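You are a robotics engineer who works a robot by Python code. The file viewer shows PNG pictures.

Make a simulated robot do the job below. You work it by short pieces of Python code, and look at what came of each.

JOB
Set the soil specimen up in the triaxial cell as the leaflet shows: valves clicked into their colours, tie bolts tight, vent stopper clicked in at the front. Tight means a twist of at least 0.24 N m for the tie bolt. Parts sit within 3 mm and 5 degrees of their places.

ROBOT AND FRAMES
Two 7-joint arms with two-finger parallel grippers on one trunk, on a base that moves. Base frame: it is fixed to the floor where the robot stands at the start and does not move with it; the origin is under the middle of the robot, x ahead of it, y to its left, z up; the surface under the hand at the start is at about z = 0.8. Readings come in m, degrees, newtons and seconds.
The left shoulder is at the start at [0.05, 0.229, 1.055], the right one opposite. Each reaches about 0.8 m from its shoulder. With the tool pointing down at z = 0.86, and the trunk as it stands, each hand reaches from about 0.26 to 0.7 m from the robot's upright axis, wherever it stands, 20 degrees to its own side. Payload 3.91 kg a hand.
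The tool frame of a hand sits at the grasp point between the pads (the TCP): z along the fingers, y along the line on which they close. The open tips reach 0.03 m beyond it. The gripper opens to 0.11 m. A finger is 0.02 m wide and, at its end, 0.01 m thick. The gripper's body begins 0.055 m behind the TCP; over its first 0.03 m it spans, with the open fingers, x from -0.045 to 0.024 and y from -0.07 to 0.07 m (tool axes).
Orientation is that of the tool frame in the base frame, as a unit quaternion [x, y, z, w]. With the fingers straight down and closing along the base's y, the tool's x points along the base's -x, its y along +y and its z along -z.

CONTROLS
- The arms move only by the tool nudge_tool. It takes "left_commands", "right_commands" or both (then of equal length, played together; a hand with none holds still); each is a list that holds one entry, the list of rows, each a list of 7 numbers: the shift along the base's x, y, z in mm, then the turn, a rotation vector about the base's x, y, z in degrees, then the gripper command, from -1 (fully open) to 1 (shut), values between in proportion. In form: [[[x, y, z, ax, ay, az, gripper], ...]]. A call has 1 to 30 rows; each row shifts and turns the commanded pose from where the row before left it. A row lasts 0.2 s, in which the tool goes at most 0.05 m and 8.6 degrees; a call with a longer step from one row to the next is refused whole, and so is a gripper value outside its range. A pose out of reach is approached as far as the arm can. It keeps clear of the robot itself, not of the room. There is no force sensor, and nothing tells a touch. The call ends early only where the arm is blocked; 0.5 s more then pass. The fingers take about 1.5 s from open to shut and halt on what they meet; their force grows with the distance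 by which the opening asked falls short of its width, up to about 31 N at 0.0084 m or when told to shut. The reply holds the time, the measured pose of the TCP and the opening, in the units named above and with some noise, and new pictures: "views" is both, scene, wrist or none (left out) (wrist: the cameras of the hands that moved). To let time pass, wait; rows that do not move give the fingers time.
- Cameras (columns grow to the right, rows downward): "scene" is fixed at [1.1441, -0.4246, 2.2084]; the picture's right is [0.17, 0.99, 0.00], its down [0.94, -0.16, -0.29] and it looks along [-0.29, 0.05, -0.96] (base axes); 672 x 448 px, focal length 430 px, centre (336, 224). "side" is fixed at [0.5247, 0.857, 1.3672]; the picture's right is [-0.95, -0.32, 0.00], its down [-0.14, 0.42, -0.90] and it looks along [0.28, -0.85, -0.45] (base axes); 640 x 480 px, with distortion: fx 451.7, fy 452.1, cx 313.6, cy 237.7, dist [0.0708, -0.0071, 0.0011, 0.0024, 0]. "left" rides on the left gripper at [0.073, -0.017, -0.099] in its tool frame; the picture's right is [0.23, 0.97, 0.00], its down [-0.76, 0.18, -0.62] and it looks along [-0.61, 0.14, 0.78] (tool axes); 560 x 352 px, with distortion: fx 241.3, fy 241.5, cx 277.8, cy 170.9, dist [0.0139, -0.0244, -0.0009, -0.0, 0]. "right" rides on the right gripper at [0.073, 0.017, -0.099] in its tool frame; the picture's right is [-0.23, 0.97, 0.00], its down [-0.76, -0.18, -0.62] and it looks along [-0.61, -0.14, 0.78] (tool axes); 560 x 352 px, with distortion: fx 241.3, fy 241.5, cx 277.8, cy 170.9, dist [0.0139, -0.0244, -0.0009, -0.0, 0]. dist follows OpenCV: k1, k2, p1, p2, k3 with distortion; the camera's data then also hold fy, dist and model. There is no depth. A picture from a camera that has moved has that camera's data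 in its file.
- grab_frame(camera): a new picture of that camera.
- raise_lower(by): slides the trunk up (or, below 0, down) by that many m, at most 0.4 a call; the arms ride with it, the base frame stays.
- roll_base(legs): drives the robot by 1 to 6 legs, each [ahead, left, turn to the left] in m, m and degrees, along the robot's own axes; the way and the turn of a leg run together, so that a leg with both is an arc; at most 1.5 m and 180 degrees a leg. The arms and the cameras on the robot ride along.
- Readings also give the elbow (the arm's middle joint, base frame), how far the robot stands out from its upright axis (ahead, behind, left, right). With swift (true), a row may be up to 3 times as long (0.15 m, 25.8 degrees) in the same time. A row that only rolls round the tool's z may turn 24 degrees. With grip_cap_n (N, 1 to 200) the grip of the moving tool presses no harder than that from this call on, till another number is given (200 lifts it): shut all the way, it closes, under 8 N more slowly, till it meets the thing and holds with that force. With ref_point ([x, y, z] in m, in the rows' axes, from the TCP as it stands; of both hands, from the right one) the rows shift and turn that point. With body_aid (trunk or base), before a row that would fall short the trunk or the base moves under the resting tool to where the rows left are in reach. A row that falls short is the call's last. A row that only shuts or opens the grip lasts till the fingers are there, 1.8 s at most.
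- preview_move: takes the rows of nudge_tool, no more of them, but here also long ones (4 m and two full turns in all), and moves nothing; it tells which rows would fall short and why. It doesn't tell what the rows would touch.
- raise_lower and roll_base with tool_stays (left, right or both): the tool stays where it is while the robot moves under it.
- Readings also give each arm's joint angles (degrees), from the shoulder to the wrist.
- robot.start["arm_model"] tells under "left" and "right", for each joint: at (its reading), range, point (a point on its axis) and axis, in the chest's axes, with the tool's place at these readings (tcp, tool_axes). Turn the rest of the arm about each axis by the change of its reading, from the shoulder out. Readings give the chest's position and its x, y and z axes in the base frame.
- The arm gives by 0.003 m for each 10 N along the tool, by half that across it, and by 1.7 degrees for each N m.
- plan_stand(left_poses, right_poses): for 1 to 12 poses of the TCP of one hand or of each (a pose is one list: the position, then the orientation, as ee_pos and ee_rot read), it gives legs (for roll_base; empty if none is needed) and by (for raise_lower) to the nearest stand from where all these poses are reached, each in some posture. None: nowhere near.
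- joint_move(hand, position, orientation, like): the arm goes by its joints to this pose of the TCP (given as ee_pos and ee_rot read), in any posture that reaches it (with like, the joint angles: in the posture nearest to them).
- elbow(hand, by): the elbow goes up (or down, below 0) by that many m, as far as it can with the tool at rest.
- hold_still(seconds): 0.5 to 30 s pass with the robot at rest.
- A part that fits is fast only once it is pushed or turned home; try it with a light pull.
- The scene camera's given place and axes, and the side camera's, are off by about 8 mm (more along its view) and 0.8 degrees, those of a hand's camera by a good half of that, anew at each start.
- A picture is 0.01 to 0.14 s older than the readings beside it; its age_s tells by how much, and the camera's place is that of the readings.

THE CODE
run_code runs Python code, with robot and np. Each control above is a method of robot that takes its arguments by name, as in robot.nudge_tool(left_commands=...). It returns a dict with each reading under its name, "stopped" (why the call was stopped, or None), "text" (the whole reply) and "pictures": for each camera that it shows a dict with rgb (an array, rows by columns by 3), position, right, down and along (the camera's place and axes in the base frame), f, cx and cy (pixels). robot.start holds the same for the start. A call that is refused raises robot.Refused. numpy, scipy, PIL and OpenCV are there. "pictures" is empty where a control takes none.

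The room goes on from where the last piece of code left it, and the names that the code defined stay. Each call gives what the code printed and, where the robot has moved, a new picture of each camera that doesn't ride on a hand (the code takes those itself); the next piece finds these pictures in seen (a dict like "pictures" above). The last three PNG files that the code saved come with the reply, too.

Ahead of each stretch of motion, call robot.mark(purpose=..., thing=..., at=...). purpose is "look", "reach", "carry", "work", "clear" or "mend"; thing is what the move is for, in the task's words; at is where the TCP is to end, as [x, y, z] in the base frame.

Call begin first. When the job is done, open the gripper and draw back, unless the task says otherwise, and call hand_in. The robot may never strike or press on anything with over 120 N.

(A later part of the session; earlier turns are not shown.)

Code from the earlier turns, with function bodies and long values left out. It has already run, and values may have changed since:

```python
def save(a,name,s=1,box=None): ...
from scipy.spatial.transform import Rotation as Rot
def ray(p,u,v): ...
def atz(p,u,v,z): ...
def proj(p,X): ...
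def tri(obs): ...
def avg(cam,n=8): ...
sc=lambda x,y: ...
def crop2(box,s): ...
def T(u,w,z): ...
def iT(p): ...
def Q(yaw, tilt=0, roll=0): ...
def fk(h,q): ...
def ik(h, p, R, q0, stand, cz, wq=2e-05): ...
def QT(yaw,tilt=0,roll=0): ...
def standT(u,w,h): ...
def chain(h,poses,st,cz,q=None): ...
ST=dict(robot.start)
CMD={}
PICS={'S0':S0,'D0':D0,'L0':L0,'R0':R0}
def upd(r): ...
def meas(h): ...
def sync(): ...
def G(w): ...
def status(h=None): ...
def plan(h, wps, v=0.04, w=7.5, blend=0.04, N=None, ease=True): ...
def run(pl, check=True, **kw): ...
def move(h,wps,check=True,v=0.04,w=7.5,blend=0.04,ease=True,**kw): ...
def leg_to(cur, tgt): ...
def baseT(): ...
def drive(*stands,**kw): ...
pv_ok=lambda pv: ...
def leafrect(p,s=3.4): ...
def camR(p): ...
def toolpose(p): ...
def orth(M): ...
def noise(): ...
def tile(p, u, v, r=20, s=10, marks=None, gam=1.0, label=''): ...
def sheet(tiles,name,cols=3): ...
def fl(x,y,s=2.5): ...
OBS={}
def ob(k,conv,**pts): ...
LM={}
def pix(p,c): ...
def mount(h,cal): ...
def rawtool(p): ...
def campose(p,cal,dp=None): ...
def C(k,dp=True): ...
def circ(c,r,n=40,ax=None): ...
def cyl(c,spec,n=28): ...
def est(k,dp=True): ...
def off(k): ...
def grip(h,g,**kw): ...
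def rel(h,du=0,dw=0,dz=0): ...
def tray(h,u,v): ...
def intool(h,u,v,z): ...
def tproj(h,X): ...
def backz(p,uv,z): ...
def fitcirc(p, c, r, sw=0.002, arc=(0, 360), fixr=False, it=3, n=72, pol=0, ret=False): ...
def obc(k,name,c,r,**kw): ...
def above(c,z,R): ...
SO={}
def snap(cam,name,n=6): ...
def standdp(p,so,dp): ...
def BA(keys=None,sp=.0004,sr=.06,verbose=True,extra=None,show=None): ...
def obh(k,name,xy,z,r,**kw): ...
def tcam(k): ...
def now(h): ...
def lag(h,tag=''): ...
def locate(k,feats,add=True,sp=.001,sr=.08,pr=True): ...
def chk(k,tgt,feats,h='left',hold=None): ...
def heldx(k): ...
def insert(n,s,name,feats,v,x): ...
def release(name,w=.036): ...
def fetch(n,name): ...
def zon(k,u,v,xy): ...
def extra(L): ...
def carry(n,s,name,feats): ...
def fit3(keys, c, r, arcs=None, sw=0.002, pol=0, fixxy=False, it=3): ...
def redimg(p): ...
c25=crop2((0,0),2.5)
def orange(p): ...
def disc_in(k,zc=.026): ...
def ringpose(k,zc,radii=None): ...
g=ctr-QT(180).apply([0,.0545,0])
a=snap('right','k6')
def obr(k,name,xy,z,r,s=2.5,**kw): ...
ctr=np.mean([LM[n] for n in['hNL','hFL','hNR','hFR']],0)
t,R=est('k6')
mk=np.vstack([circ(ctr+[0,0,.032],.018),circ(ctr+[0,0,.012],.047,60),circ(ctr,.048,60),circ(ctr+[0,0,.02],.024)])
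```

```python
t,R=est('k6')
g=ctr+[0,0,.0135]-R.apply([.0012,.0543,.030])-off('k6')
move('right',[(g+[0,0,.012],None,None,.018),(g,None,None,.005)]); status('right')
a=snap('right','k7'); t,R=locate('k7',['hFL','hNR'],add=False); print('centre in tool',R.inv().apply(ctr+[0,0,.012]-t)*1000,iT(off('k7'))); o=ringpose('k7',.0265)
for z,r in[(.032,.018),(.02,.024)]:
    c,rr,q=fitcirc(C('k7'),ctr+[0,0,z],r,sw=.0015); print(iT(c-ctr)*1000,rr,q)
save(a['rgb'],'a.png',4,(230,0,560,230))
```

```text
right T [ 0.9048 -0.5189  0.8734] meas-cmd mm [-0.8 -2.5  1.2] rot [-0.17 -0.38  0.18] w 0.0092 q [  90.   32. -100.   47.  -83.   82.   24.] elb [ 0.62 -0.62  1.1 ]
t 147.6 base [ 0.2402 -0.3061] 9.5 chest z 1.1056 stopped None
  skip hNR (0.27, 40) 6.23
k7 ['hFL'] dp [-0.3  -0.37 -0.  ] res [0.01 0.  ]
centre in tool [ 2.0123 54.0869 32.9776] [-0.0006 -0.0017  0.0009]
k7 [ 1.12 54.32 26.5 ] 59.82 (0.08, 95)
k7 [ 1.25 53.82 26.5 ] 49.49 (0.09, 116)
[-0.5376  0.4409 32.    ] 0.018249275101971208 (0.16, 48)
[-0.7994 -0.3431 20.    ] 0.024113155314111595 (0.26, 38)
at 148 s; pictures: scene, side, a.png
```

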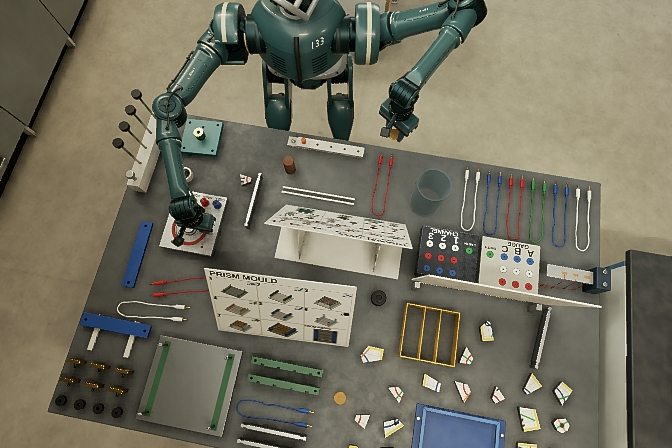

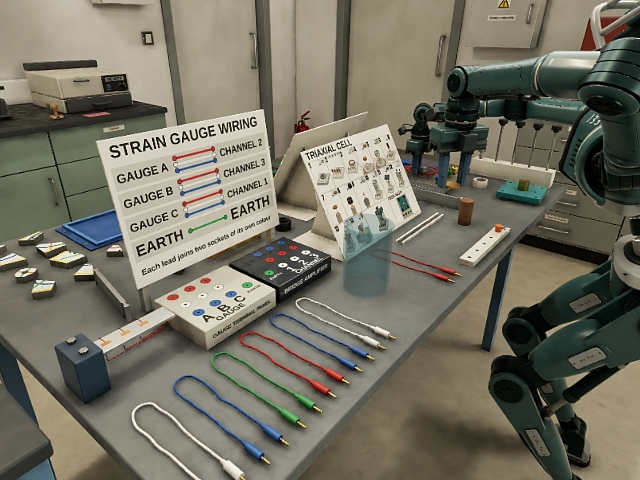

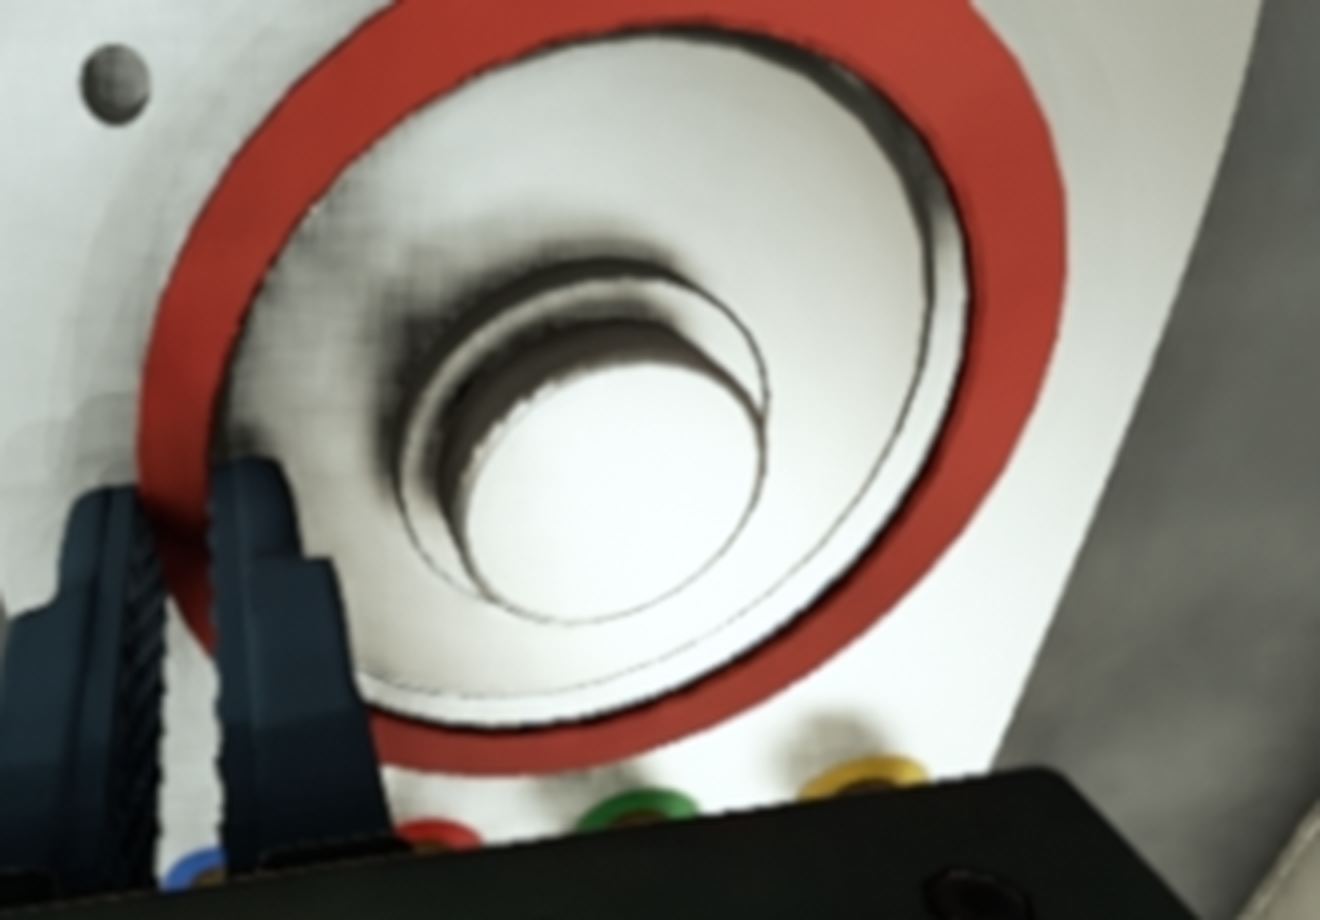

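```python
move('right',[(rel('right',.2,0,-2.3),None,None)]); lag('right')
robot.mark(purpose='clear',thing='gasket',at=list(rel('right',dz=50)))
grip('right',G(.022))
move('right',[(rel('right',dz=45),None,None)],v=.02)
a=snap('right','k8'); save(a['rgb'],'a.png',4,(230,0,500,200))
t,R=locate('k8',['hFL','hNR'],add=False)
for r,pol in((.060,-1),(.0494,1)):
    c,rr,q=fitcirc(redimg(C('k8')),ctr+[0,0,.0035],r,sw=.004,pol=pol,n=144); print(iT(c-ctr)*1000,rr,q)
```

```text
z 0.8695 lag [-0.4  -2.86 -0.37] rot [-0.17 -0.2   0.22] w 0.0092
width 0.0223 None
k8 ['hFL', 'hNR'] dp [-0.34 -0.37 -0.1 ] res [ 0.02 -0.   -0.01  0.01]
[ 0.5597 -0.1668  3.5   ] 0.05973057456852389 (0.09, 99)
[-2.1578 -0.5643  3.5   ] 0.05177119875714003 (0.32, 62)
at 150 s; pictures: scene, side, a.png
```

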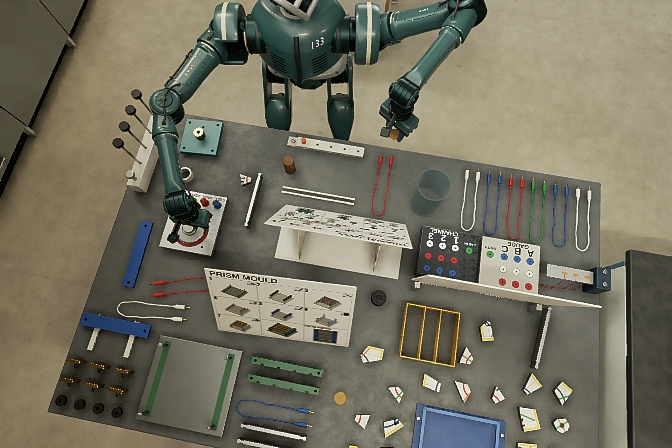

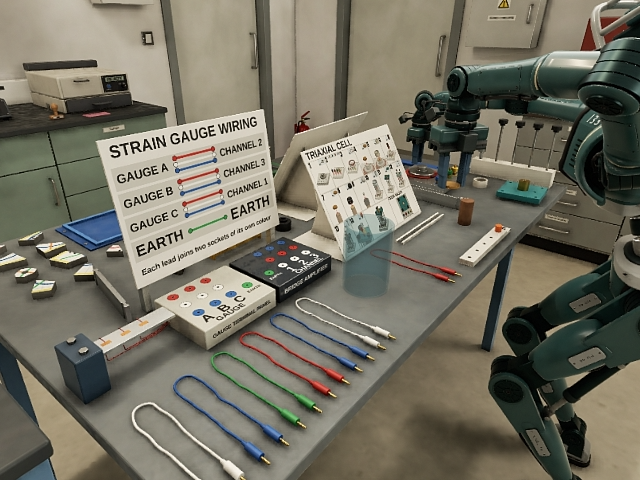

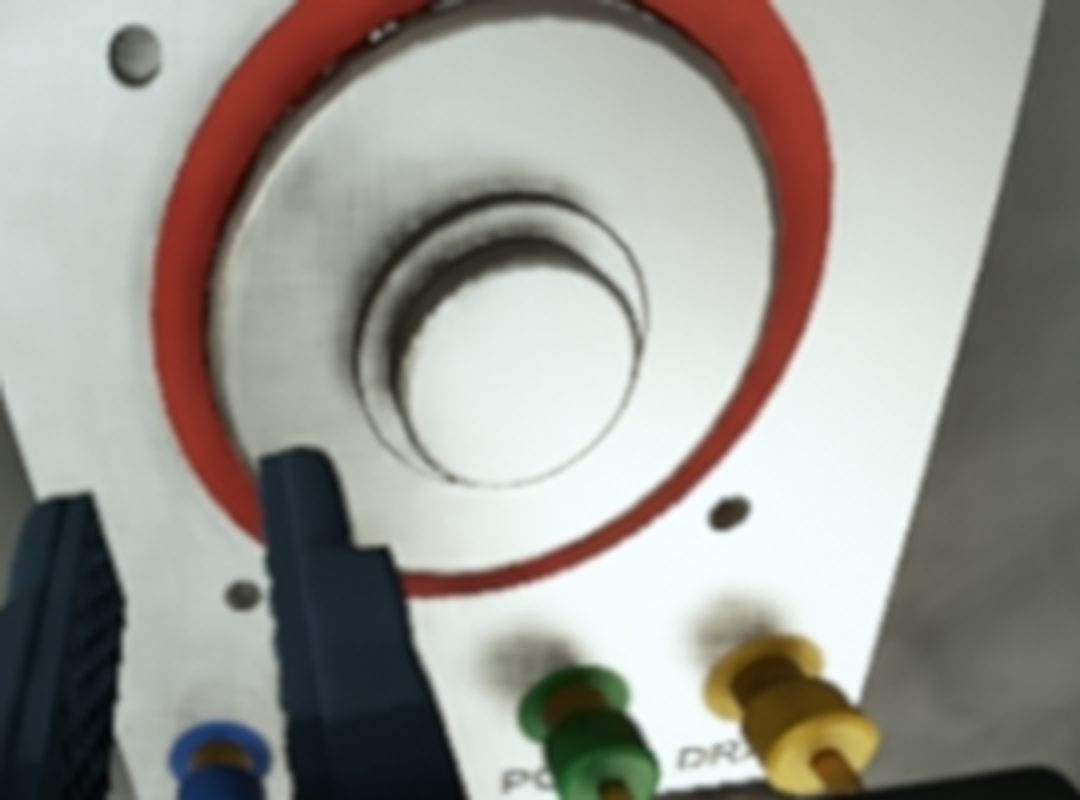

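```python
locate('k8',['hFL','hNR'])
robot.mark(purpose='clear',thing='gasket',at=list(T(.67,-.55,1.09)))
move('right',[(T(.84,-.525,.99),None,None),(T(.67,-.55,1.09),QT(190),G(.055))],v=.045)
robot.mark(purpose='carry',thing='porous disc',at=list(T(.908,-.572,.892)))
drive((.25,-.62,-22)); STAND=6; status()
a=snap('left','e1'); disc_in('e1'); save(a['rgb'],'a.png',2.5)
```

```text
k8 ['hFL', 'hNR'] dp [-0.34 -0.37 -0.1 ] res [ 0.02 -0.   -0.01  0.01]
left T [ 0.7003 -0.4824  1.0593] meas-cmd mm [0. 0. 0.] rot [0. 0. 0.] w 0.0361 q [-16. 127.  28. 118. -55.  81.  -6.] elb [ 0.54 -0.23  1.29]
right T [ 0.4799 -1.0549  1.0866] meas-cmd mm [0. 0. 0.] rot [0. 0. 0.] w 0.0556 q [121.  67. -94. 110. -69. 108.  46.] elb [ 0.22 -1.15  1.18]
t 155.2 base [ 0.2493 -0.6184] -22.7 chest z 1.1044 stopped None
e1 disc in tool [-0.04  0.12 26.  ] 18.26 (0.13, 48) w 0.0361
at 155 s; pictures: scene, side, a.png
```

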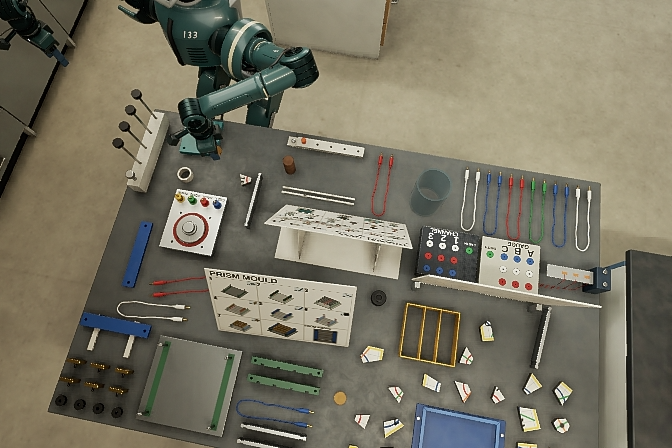

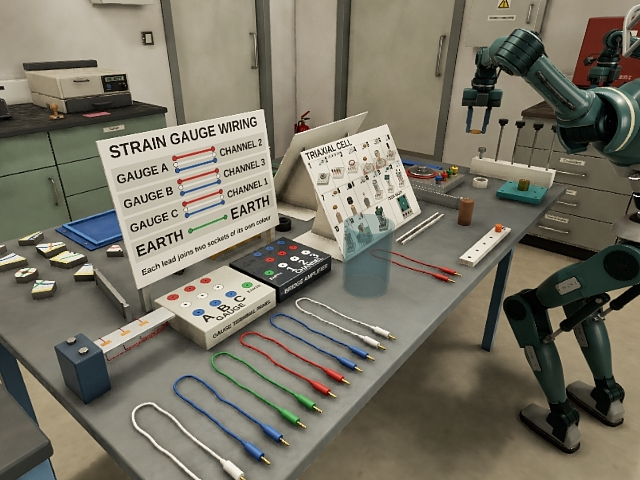

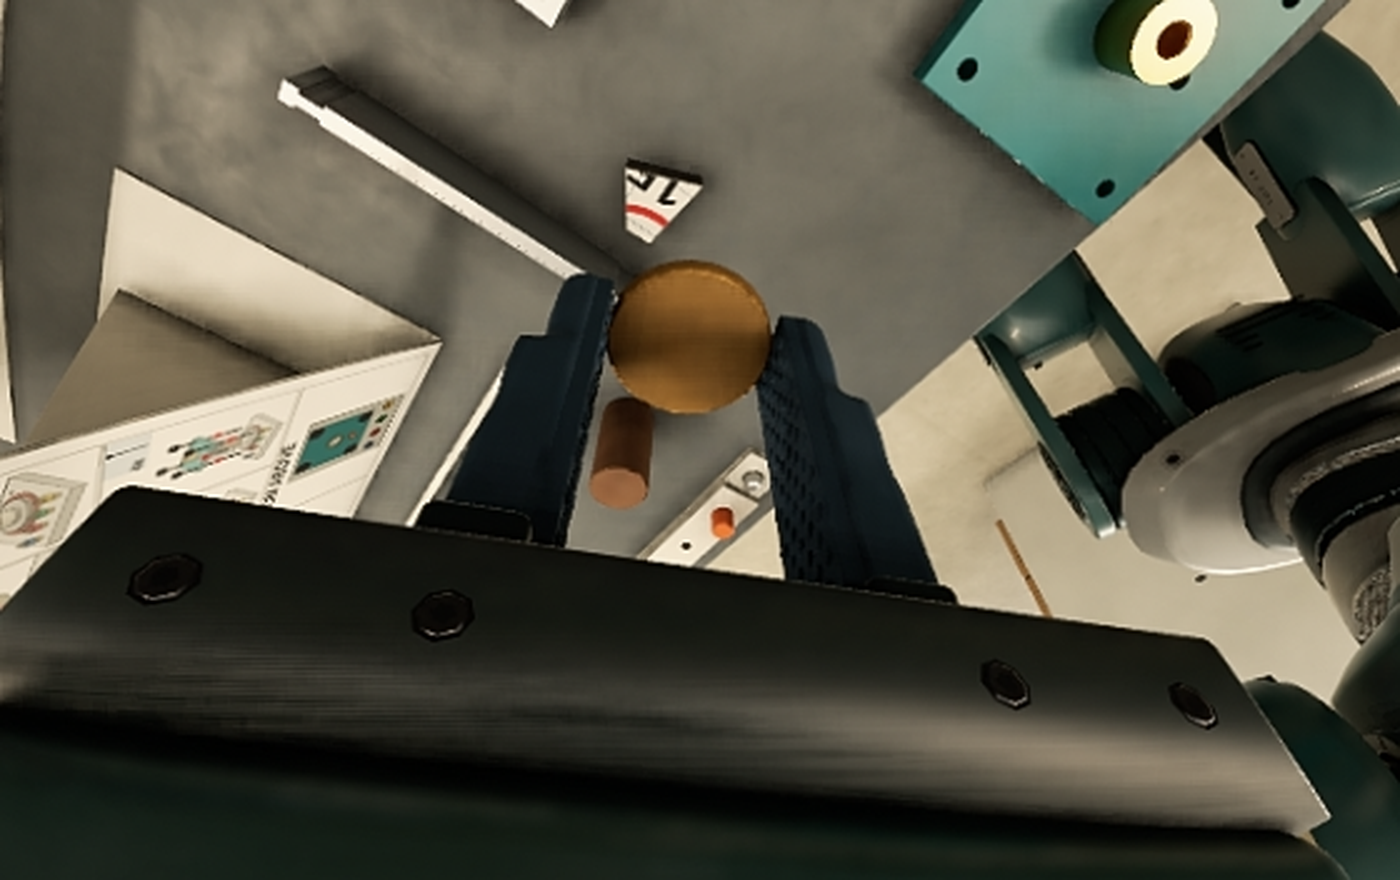

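```python
obr('e1','pFL',(967,68),.826,.0045); obr('e1','pNL',(1105,188),.826,.0045)
ob('e1',c25,spec=(619,487),ball=(755,480),stop=(724,530),boss=(1174,38),shA=(703,180))
BA(sp=.0007,extra=extra,verbose=False,show=['e1']); print(SO[6],iT(off('e1')))
ctr=np.mean([LM[n] for n in['hNL','hFL','hNR','hFR']],0)
g=ctr+[0,0,.032+.0305+.02]-off('e1')
move('left',[(g+T(-.05,.02,.06),QT(95),None),(g,QT(90),None,.025)]); status('left')
a=snap('left','e2'); HF=['hNL','hFL','hNR','hFR']; t,R=locate('e2',HF); disc_in('e2')
print('centre in tool',R.inv().apply(ctr+[0,0,.032]-t)*1000,iT(off('e2')),iT(R.apply([0,0,1])))
save(a['rgb'],'a.png',2.5)
```

```text
e1 pFL [ 0.6082 -0.5774  0.826 ] r 4.71 (0.09, 68)
e1 pNL [ 0.5042 -0.5841  0.826 ] r 4.63 (0.06, 70)
R0 rms 0.41 (array([ 0.7, -0. ,  0.5]), array([ 0.01, -0.04, -0.03])) [('yel', [1.3, 0.8])]
c1 rms 0.64 (array([-0.7, -0.3, -0.5]), array([ 0.01,  0.03, -0.03])) [('spec', [2.2, 0.1])]
e1 rms 0.21 (array([-0.,  0.,  0.]), array([-0.01,  0.  , -0.01])) []
[ 0.0002  0.0006 -0.0013] [0.0005 0.0005 0.0008]
PREVIEW: left hand would fall short: row 9, 10 (row 9: joint 1, 2 at its end (1 is at the shoulder); short by 0.004 m and 0.0 degrees; another posture of the arm reaches the last pose; with body_aid the robot looks for a place from which the rows are in reach)
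Traceback (most recent call last):
  File "code61", line 7, in <module>
    move('left',[(g+T(-.05,.02,.06),QT(95),None),(g,QT(90),None,.025)]); status('left')
    ~~~~^^^^^^^^^^^^^^^^^^^^^^^^^^^^^^^^^^^^^^^^^^^^^^^^^^^^^^^^^^^^^^^
  File "code8", line 55, in move
    def move(h,wps,check=True,v=0.04,w=7.5,blend=0.04,ease=True,**kw): return run({h:plan(h,wps,v,w,blend,ease=ease)},check,**kw)
                                                                              ~~~^^^^^^^^^^^^^^^^^^^^^^^^^^^^^^^^^^^^^^^^^^^^^^^^
  File "code8", line 47, in run
    if not pv_ok(pv): print('PREVIEW:',pv['text']); raise RuntimeError('preview')
                                                    ^^^^^^^^^^^^^^^^^^^^^^^^^^^^^
RuntimeError: preview
at 155 s; pictures: scene, side
```

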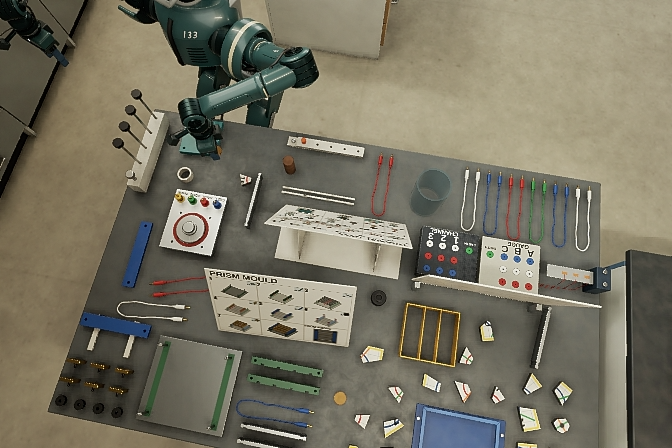

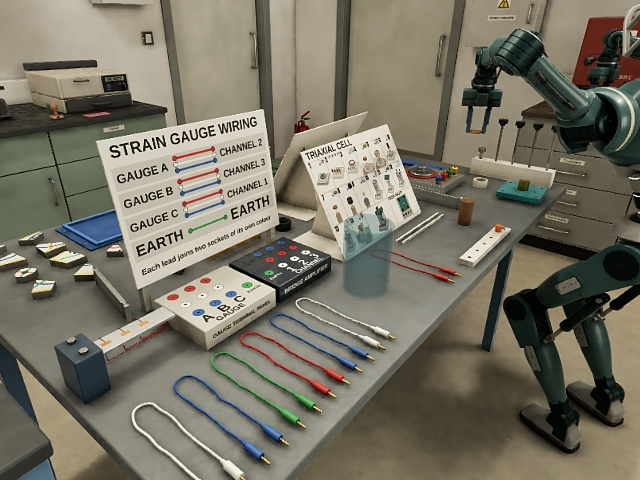

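```python
def jpath(h,q0,q1,n=11):
    b=ST['robot x, y, heading']; Rb=Rot.from_euler('z',b[2],degrees=True).as_matrix(); o=np.array([b[0],b[1],ST['chest position'][2]])
    for s in np.linspace(0,1,n):
        q=np.array(q0)*(1-s)+np.array(q1)*s; a,R,pts=fk(h,q); print('%.1f'%s,'tcp',iT(Rb@a+o).round(3),'z',iT(Rb@R[:,2]).round(2),'elb',iT(Rb@pts[3]+o).round(2))
pt=g+T(-.04,.015,.085); b=ST['robot x, y, heading']
for q0 in ([100,50,-95,70,-80,95,-25],[70,50,-60,70,-100,105,-25]):
    q,e,pts=ik('left',pt,QT(95),np.array(q0,float),b,ST['chest position'][2]); print(q.round(),e); jpath('left',ST['left_joint angles'],q)
```

```text
[102.  44. -95.  75. -83.  96. -31.] 7.85795974019644e-07
0.0 tcp [ 0.697 -0.482  1.059] z [-0.    0.01 -1.  ] elb [ 0.54 -0.23  1.28]
0.1 tcp [ 0.726 -0.428  1.067] z [ 0.03 -0.09 -0.99] elb [ 0.52 -0.19  1.25]
0.2 tcp [ 0.745 -0.384  1.057] z [ 0.05 -0.2  -0.98] elb [ 0.5  -0.16  1.21]
0.3 tcp [ 0.759 -0.359  1.032] z [ 0.04 -0.3  -0.95] elb [ 0.5  -0.15  1.17]
0.4 tcp [ 0.773 -0.358  1.001] z [ 0.   -0.38 -0.92] elb [ 0.51 -0.14  1.13]
0.5 tcp [ 0.788 -0.378  0.971] z [-0.05 -0.44 -0.9 ] elb [ 0.54 -0.16  1.09]
0.6 tcp [ 0.804 -0.414  0.95 ] z [-0.11 -0.45 -0.89] elb [ 0.57 -0.18  1.07]
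0.7 tcp [ 0.819 -0.458  0.941] z [-0.16 -0.4  -0.9 ] elb [ 0.6  -0.21  1.06]
0.8 tcp [ 0.833 -0.501  0.944] z [-0.16 -0.31 -0.94] elb [ 0.64 -0.25  1.08]
0.9 tcp [ 0.849 -0.535  0.962] z [-0.11 -0.17 -0.98] elb [ 0.66 -0.29  1.11]
1.0 tcp [ 0.867 -0.558  0.995] z [-0. -0. -1.] elb [ 0.67 -0.33  1.15]
[  82.   41.  -61.   75. -103.  111.  -32.] 1.9109109279829116e-06
0.0 tcp [ 0.697 -0.482  1.059] z [-0.    0.01 -1.  ] elb [ 0.54 -0.23  1.28]
0.1 tcp [ 0.728 -0.429  1.071] z [ 0.06 -0.07 -1.  ] elb [ 0.52 -0.19  1.25]
0.2 tcp [ 0.749 -0.383  1.066] z [ 0.08 -0.14 -0.99] elb [ 0.51 -0.16  1.21]
0.3 tcp [ 0.766 -0.351  1.047] z [ 0.09 -0.2  -0.98] elb [ 0.51 -0.15  1.17]
0.4 tcp [ 0.781 -0.339  1.019] z [ 0.06 -0.26 -0.96] elb [ 0.52 -0.15  1.12]
0.5 tcp [ 0.797 -0.347  0.99 ] z [ 0.02 -0.31 -0.95] elb [ 0.54 -0.16  1.08]
0.6 tcp [ 0.814 -0.374  0.966] z [-0.02 -0.32 -0.95] elb [ 0.57 -0.18  1.05]
0.7 tcp [ 0.831 -0.414  0.952] z [-0.07 -0.3  -0.95] elb [ 0.6  -0.21  1.04]
0.8 tcp [ 0.846 -0.462  0.952] z [-0.09 -0.24 -0.97] elb [ 0.63 -0.25  1.04]
0.9 tcp [ 0.858 -0.511  0.967] z [-0.07 -0.13 -0.99] elb [ 0.66 -0.3   1.05]
1.0 tcp [ 0.867 -0.558  0.995] z [ 0. -0. -1.] elb [ 0.68 -0.34  1.08]
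at 155 s; pictures: none, as the robot has not moved
```

```python
q,e,pts=ik('left',pt,QT(95),np.array([100,50,-95,70,-80,95,-25.]),b,ST['chest position'][2])
r=upd(robot.joint_move(hand='left',position=list(pt),orientation=list(QT(95).as_quat()),like=list(q))); CMD['left']=(pt,QT(95)); status('left')
assert ST['left_gripper_width']>.035
move('left',[(g,QT(90),None,.025)]); status('left')
a=snap('left','e2'); HF=['hNL','hFL','hNR','hFR']; t,R=locate('e2',HF); disc_in('e2')
print('centre in tool',R.inv().apply(ctr+[0,0,.032]-t)*1000,iT(off('e2')),iT(R.apply([0,0,1])))
save(a['rgb'],'a.png',2.5)
```

```text
Traceback (most recent call last):
  File "code63", line 3, in <module>
    r=upd(robot.joint_move(hand='left',position=list(pt),orientation=list(QT(95).as_quat()),like=list(q))); CMD['left']=(pt,QT(95)); status('left')
          ~~~~~~~~~~~~~~~~^^^^^^^^^^^^^^^^^^^^^^^^^^^^^^^^^^^^^^^^^^^^^^^^^^^^^^^^^^^^^^^^^^^^^^^^^^^^^^^
Refused: it found no way there; nothing moved
at 155 s; pictures: scene, side
```

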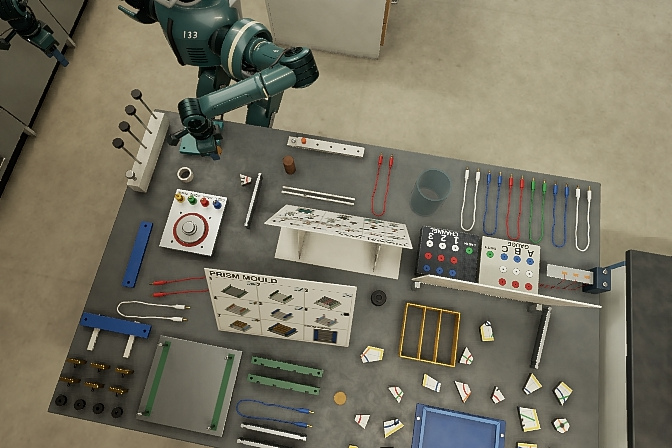

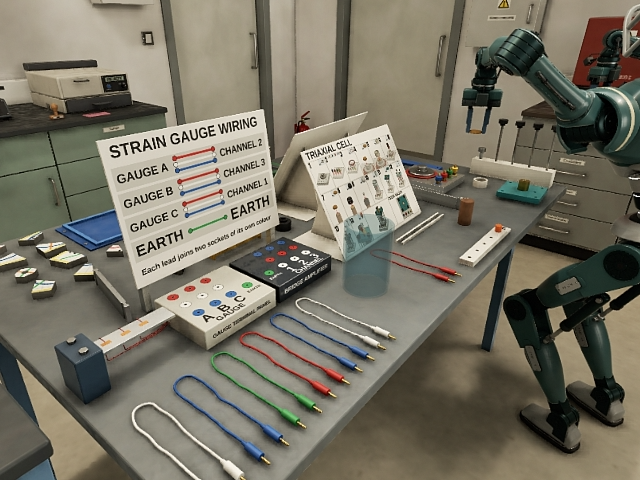

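```python
def jdip(h,q0,q1):
    Z=[fk(h,np.array(q0)*(1-s)+np.array(q1)*s)[0] for s in np.linspace(0,1,21)]; Z=np.array(Z); d=(Z[-1]-Z[0]); d/=np.linalg.norm(d); E=Z-Z[0]; E-=np.outer(E@d,d)
    return min(Z[0,2],Z[-1,2])-Z[:,2].min(),np.linalg.norm(E,axis=1).max()
best=[]
for pp in [T(.868,-.557,.975),T(.84,-.53,.975),T(.85,-.54,.96)]:
    for j3 in(-55,-70,-85):
        q,e,pts=ik('left',pp,QT(95),np.array([85,50,j3,75,-95,105,-25.]),b,ST['chest position'][2]); d=jdip('left',ST['left_joint angles'],q); print(iT(pp),q.round(),'%.4f'%e,np.round(d,3),iT(pts[3]).round(2))
pt=T(.85,-.54,.96)
q,e,pts=ik('left',pt,QT(95),np.array([85,50,-70,75,-95,105,-25.]),b,ST['chest position'][2]); jpath('left',ST['left_joint angles'],q)
```

```text
[ 0.868 -0.557  0.975] [  82.   42.  -64.   76. -101.  108.  -32.] 0.0000 [0.037 0.17 ] [ 0.68 -0.34  1.08]
[ 0.868 -0.557  0.975] [ 86.  44. -72.  76. -97. 104. -31.] 0.0000 [0.039 0.167] [ 0.68 -0.33  1.09]
[ 0.868 -0.557  0.975] [ 90.  44. -79.  76. -92. 101. -31.] 0.0000 [0.041 0.163] [ 0.68 -0.33  1.11]
[ 0.84  -0.53   0.975] [ 79.  49. -63.  87. -99. 108. -28.] 0.0000 [0.026 0.154] [ 0.67 -0.3   1.07]
[ 0.84  -0.53   0.975] [ 84.  51. -70.  87. -95. 105. -28.] 0.0000 [0.027 0.151] [ 0.67 -0.3   1.09]
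[ 0.84  -0.53   0.975] [ 90.  52. -78.  87. -91. 101. -28.] 0.0000 [0.028 0.148] [ 0.66 -0.29  1.11]
[ 0.85 -0.54  0.96] [  78.   47.  -64.   83. -100.  107.  -29.] 0.0000 [0.025 0.159] [ 0.67 -0.31  1.07]
[ 0.85 -0.54  0.96] [ 83.  49. -71.  83. -96. 103. -29.] 0.0000 [0.026 0.156] [ 0.67 -0.31  1.08]
[ 0.85 -0.54  0.96] [ 88.  49. -79.  83. -92.  99. -29.] 0.0000 [0.028 0.153] [ 0.67 -0.3   1.1 ]
0.0 tcp [ 0.697 -0.482  1.059] z [-0.    0.01 -1.  ] elb [ 0.54 -0.23  1.28]
0.1 tcp [ 0.724 -0.431  1.066] z [ 0.04 -0.06 -1.  ] elb [ 0.52 -0.19  1.26]
0.2 tcp [ 0.742 -0.388  1.058] z [ 0.06 -0.13 -0.99] elb [ 0.51 -0.16  1.22]
0.3 tcp [ 0.756 -0.359  1.038] z [ 0.06 -0.2  -0.98] elb [ 0.5  -0.15  1.18]
0.4 tcp [ 0.768 -0.349  1.01 ] z [ 0.04 -0.26 -0.97] elb [ 0.51 -0.14  1.14]
0.5 tcp [ 0.782 -0.357  0.98 ] z [ 0.   -0.3  -0.95] elb [ 0.53 -0.15  1.1 ]
0.6 tcp [ 0.796 -0.381  0.955] z [-0.04 -0.31 -0.95] elb [ 0.55 -0.17  1.07]
0.7 tcp [ 0.81  -0.417  0.939] z [-0.08 -0.29 -0.95] elb [ 0.58 -0.2   1.05]
0.8 tcp [ 0.824 -0.459  0.934] z [-0.1  -0.23 -0.97] elb [ 0.62 -0.23  1.05]
0.9 tcp [ 0.837 -0.502  0.941] z [-0.07 -0.13 -0.99] elb [ 0.65 -0.27  1.06]
1.0 tcp [ 0.85 -0.54  0.96] z [-0.  0. -1.] elb [ 0.67 -0.31  1.08]
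at 155 s; pictures: none, as the robot has not moved
```

```python
pt=T(.84,-.53,.975)
q,e,pts=ik('left',pt,QT(95),np.array([85,50,-85,75,-95,105,-25.]),b,ST['chest position'][2])
r=upd(robot.joint_move(hand='left',position=list(pt),orientation=list(QT(95).as_quat()),like=list(q))); CMD['left']=(pt,QT(95)); status('left')
assert ST['left_gripper_width']>.035
move('left',[(g+T(-.015,.01,.025),QT(90),None,.03),(g,QT(90),None,.02)]); status('left')
a=snap('left','e2'); HF=['hNL','hFL','hNR','hFR']; t,R=locate('e2',HF); disc_in('e2')
print('centre in tool',R.inv().apply(ctr+[0,0,.032]-t)*1000,iT(off('e2')),iT(R.apply([0,0,1])))
save(a['rgb'],'a.png',2.5)
```

```text
Traceback (most recent call last):
  File "code65", line 4, in <module>
    r=upd(robot.joint_move(hand='left',position=list(pt),orientation=list(QT(95).as_quat()),like=list(q))); CMD['left']=(pt,QT(95)); status('left')
          ~~~~~~~~~~~~~~~~^^^^^^^^^^^^^^^^^^^^^^^^^^^^^^^^^^^^^^^^^^^^^^^^^^^^^^^^^^^^^^^^^^^^^^^^^^^^^^^
Refused: it found no way there; nothing moved
at 155 s; pictures: scene, side
```

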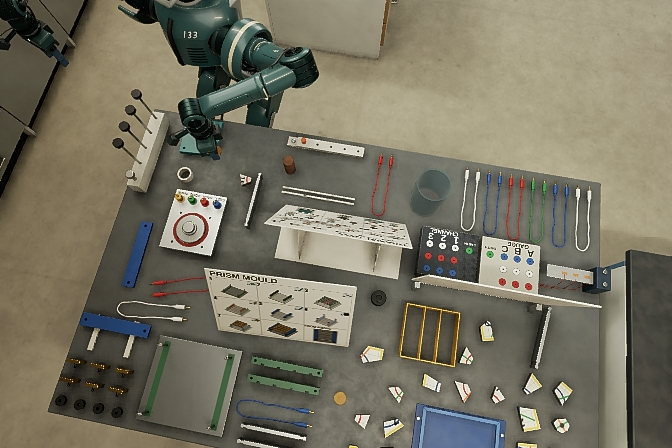

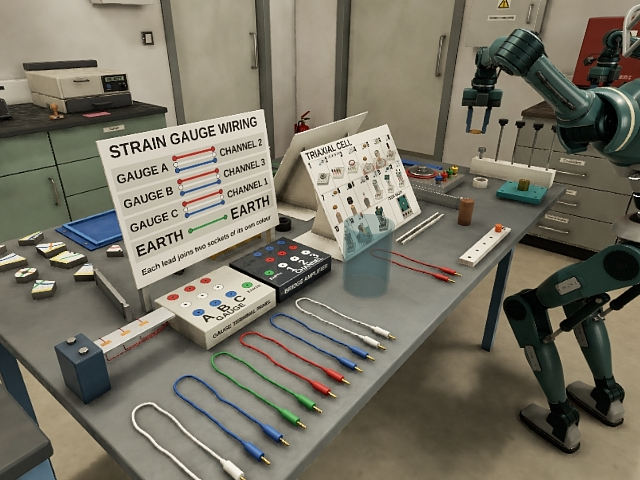

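```python
poses=[('mid',T(.8,-.58,1.0),QT(90)),('ped',T(.908,-.572,.89),QT(90)),('mid',T(.8,-.6,.95),QT(90)),('col',T(.712,-.654,.84),QT(90)),('mid',T(.8,-.6,.95),QT(90)),('ped',T(.908,-.572,.885),QT(90)),('mid',T(.75,-.42,.97),QT(90)),('spec',T(.62,-.29,.87),QT(90)),('mid',T(.75,-.42,1.0),QT(90)),('ped',T(.908,-.572,.935),QT(90))]
for hd in(-34,-42): print(hd); chain('left',poses,standT(.2493,-.6184,hd),1.105,q=ST['left_joint angles'])
```

```text
-34
mid      err   0.0 [-33. 128.  29. 103. -61.  74. -27.] elbow [ 0.65 -0.33  1.26]
ped      err   0.0 [-59. 133.  32.  77. -59.  64. -44.] elbow [ 0.71 -0.39  1.2 ]
mid      err   0.0 [-41. 131.  29. 104. -63.  66. -24.] elbow [ 0.67 -0.35  1.25]
col      err   0.0 [-56. 144.  30. 115. -76.  46.   2.] elbow [ 0.7  -0.43  1.23]
mid      err   0.0 [-42. 130.  31. 104. -65.  67. -23.] elbow [ 0.67 -0.35  1.25]
ped      err   0.0 [-61. 132.  34.  77. -61.  64. -43.] elbow [ 0.71 -0.38  1.2 ]
mid      err   0.0 [  4. 137. -27. 120. -52.  54. -52.] elbow [ 0.54 -0.28  1.33]
spec     err   0.0 [ 13. 142. -75. 136. -67.  23. -68.] elbow [ 0.5  -0.26  1.33]
mid      err   0.0 [  3. 145. -28. 119. -41.  54. -60.] elbow [ 0.53 -0.31  1.35]
ped      err   0.0 [-48. 145.  12.  77. -38.  60. -54.] elbow [ 0.68 -0.43  1.26]
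-42
mid      err   0.0 [-17. 115.  17. 110. -68.  81. -23.] elbow [ 0.67 -0.31  1.23]
ped      err   0.0 [-48. 120.  23.  85. -65.  65. -41.] elbow [ 0.72 -0.38  1.2 ]
mid      err   0.0 [-27. 118.  18. 110. -70.  71. -20.] elbow [ 0.68 -0.34  1.23]
col      err   0.0 [-50. 130.  24. 122. -84.  49.   7.] elbow [ 0.72 -0.42  1.22]
mid      err   0.0 [-29. 115.  22. 110. -72.  74. -19.] elbow [ 0.69 -0.33  1.22]
ped      err   0.0 [-50. 119.  26.  85. -67.  66. -40.] elbow [ 0.72 -0.37  1.19]
mid      err   0.0 [ 15. 142. -45. 124. -51.  52. -56.] elbow [ 0.54 -0.3   1.34]
spec     err   4.5 [  9. 145. -90. 135. -43.  14. -96.] elbow [ 0.54 -0.31  1.34]
mid      err   0.0 [ 18. 145. -43. 123. -47.  57. -59.] elbow [ 0.52 -0.3   1.34]
ped      err   0.0 [-37. 143.  -7.  85. -30.  53. -59.] elbow [ 0.69 -0.45  1.29]
at 155 s; pictures: none, as the robot has not moved
```

```python
r=upd(robot.roll_base(legs=[[0,0,-13.5]])); sync(); STAND=7; status('left')
g=ctr+[0,0,.032+.0305+.02]
move('left',[(g+T(-.04,0,.055),QT(92),None),(g,QT(90),None,.022)]); status('left')
a=snap('left','e2'); HF=['hNL','hFL','hNR','hFR']; t,R=locate('e2',HF,sp=.003,sr=.2); disc_in('e2')
print('centre in tool',R.inv().apply(ctr+[0,0,.032]-t)*1000,iT(off('e2')),iT(R.apply([0,0,1])))
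save(a['rgb'],'a.png',2.5)
```

```text
left T [ 0.7197 -0.5892  1.0602] meas-cmd mm [0. 0. 0.] rot [0. 0. 0.] w 0.0361 q [-16. 127.  28. 118. -55.  81.  -6.] elb [ 0.63 -0.3   1.28]
t 156.5 base [ 0.2514 -0.6188] -36.2 chest z 1.1044 stopped None
left T [ 0.9081 -0.573   0.9079] meas-cmd mm [ 0.4 -0.9 -2.8] rot [0.23 0.12 0.4 ] w 0.0361 q [-54. 130.  29.  80. -60.  66. -43.] elb [ 0.7  -0.38  1.22]
t 158.6 base [ 0.2514 -0.6188] -36.2 chest z 1.1044 stopped None
  skip hNL (0.46, 29) 4.62
e2 ['hFL', 'hNR'] dp [ 0.34 -0.65  0.6 ] res [ 0.01  0.02 -0.01 -0.02]
e2 disc in tool [-0.55  0.01 26.  ] 18.6 (0.4, 26) w 0.0361
centre in tool [-0.1072 -0.1877 48.7275] [-0.0001 -0.0002 -0.0018] [-0.0021  0.0024 -1.    ]
at 159 s; pictures: scene, side, a.png
```

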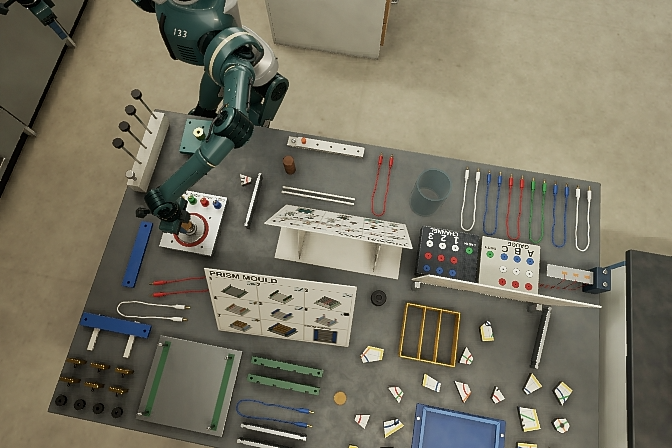

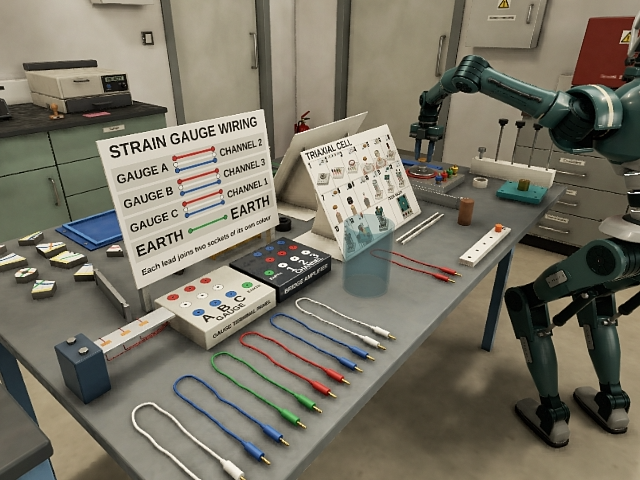

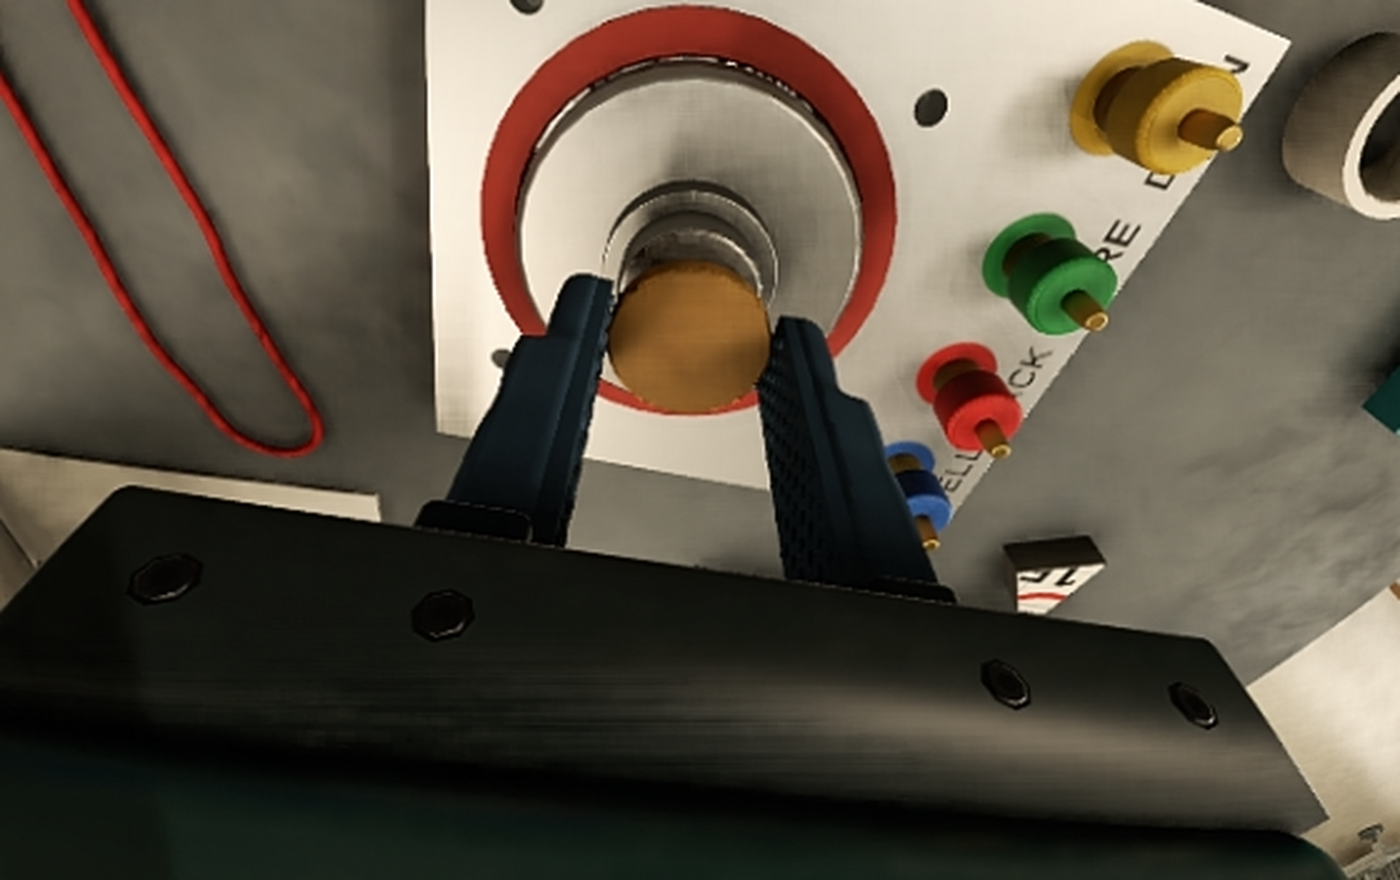

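```python
del OBS['e2']['hFL']
ob('e2',c25,vY=(1228,137),vG=(1095.5,320),vR=(1000,450),vB=(930,543),shA=(1106,565),bNR=(1291,42))
ob('sgrn',lambda x,y:fl(x,y,2),bNR=(391,685)); ob('sgrn',None,vR=(259.3,197.9)); ob('sred',None,vB=(261.0,196.4)); ob('syel',lambda x,y:fl(x,y,2),bNR=(443,529))
_extra=extra
def extra(L):
    e=_extra(L)
    for a,b in(('vY','sY'),('vG','sG'),('vR','sR'),('vB','sB')):
        if a in L: e+=list((L[a]-L[b])[:2]/.0002)+[(L[a][2]-L['vB'][2])/.0003]
    e.append((L['bNR'][2]-L['sY'][2])/.0002)
    return e
BA(sp=.0007,extra=extra,verbose=False,show=['e2']); ctr=np.mean([LM[n] for n in HF],0)
print([round((LM[a]-LM[b])[2]*1000,1) for a,b in(('vY','sY'),('vG','sG'),('vR','sR'),('vB','sB'))])
t,R=est('e2'); print('centre in tool',R.inv().apply(ctr+[0,0,.032]-t)*1000,iT(off('e2')),iT(R.apply([0,0,1])))
for z,r,arc in[(.032,.018,(200,340)),(.02,.024,(170,370)),(.012,.047,(150,380))]:
    c,rr,q=fitcirc(C('e2'),ctr+[0,0,z],r,sw=.001,arc=arc); print(iT(c-ctr)*1000,rr,q)
mk=np.vstack([circ(ctr+[0,0,.032],.018),circ(ctr+[0,0,.02],.019),circ(ctr+[0,0,.012],.024),circ(ctr+[0,0,.02],.024)])
sheet([tile(PICS['e2'],276,115,r=55,s=9,marks=np.vstack([proj(C('e2'),mk),tproj('left',circ([-.0002,.0001,.0255],.0185))]))],'a.png')
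```

```text
R0 rms 0.41 (array([0.7, 0. , 0.6]), array([ 0.01, -0.04, -0.03])) [('yel', [1.3, 0.8])]
c1 rms 0.65 (array([-0.7, -0.3, -0.5]), array([ 0.01,  0.03, -0.03])) [('spec', [2.2, 0.1])]
e2 rms 0.22 (array([ 0. , -0.1,  1.1]), array([0.01, 0.01, 0.02])) []
[np.float64(39.7), np.float64(39.5), np.float64(40.0), np.float64(39.7)]
centre in tool [ 0.1519  0.0613 49.2507] [-0.0001  0.0001 -0.0012] [-0.0028  0.0022 -1.    ]
[-0.4232  0.3897 32.    ] 0.018240667852477244 (0.1, 59)
[-0.2461  0.6785 20.    ] 0.023862438295923723 (0.07, 59)
[-0.4554  0.8435 12.    ] 0.047427882910522585 (0.14, 59)
at 159 s; pictures: a.png
```

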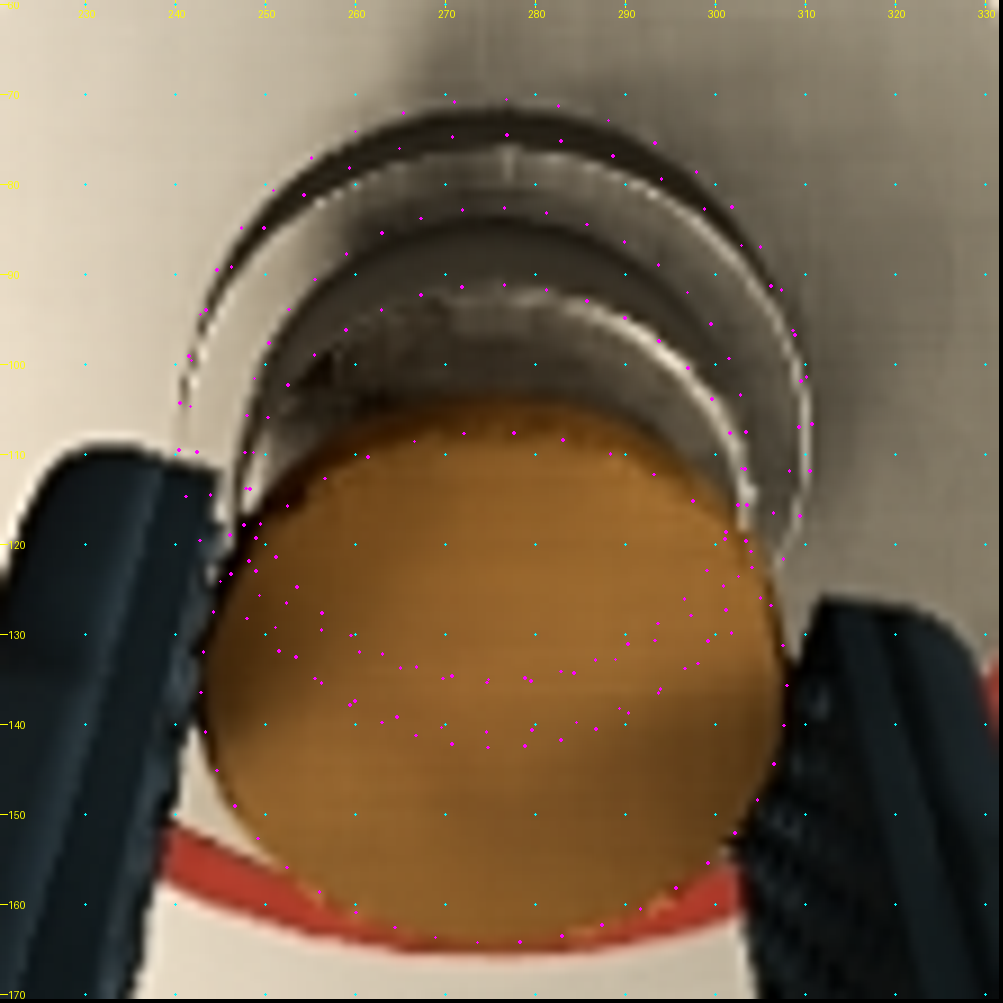

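```python
move('left',[(rel('left',-.3,.1,-14),None,None,.007),(rel('left',-.3,.1,-18.9),None,None,.003)],ease=False); 
LM['hNRx']=LM['hNR']
a=snap('left','e3'); lag('left'); disc_in('e3')
for z,r,arc in[(.02,.024,(200,340)),(.012,.047,(170,370))]:
    c,rr,q=fitcirc(C('e3'),ctr+[0,0,z],r,sw=.0015,arc=arc); t,R=est('e3'); print(R.inv().apply(c-t)*1000,rr,q)
sheet([tile(PICS['e3'],276,125,r=55,s=7)],'a.png')
```

```text
z 0.8913 lag [-0.25 -1.74 -0.46] rot [0.15 0.1  0.2 ] w 0.0361
e3 disc in tool [ 0.01  0.2  26.  ] 18.34 (0.13, 54) w 0.0361
[-0.9185 -0.6313 43.1457] 0.02395951250591142 (0.07, 65)
[-1.1113 -0.4998 51.1465] 0.047325498376784556 (0.14, 56)
at 160 s; pictures: scene, side, a.png
```

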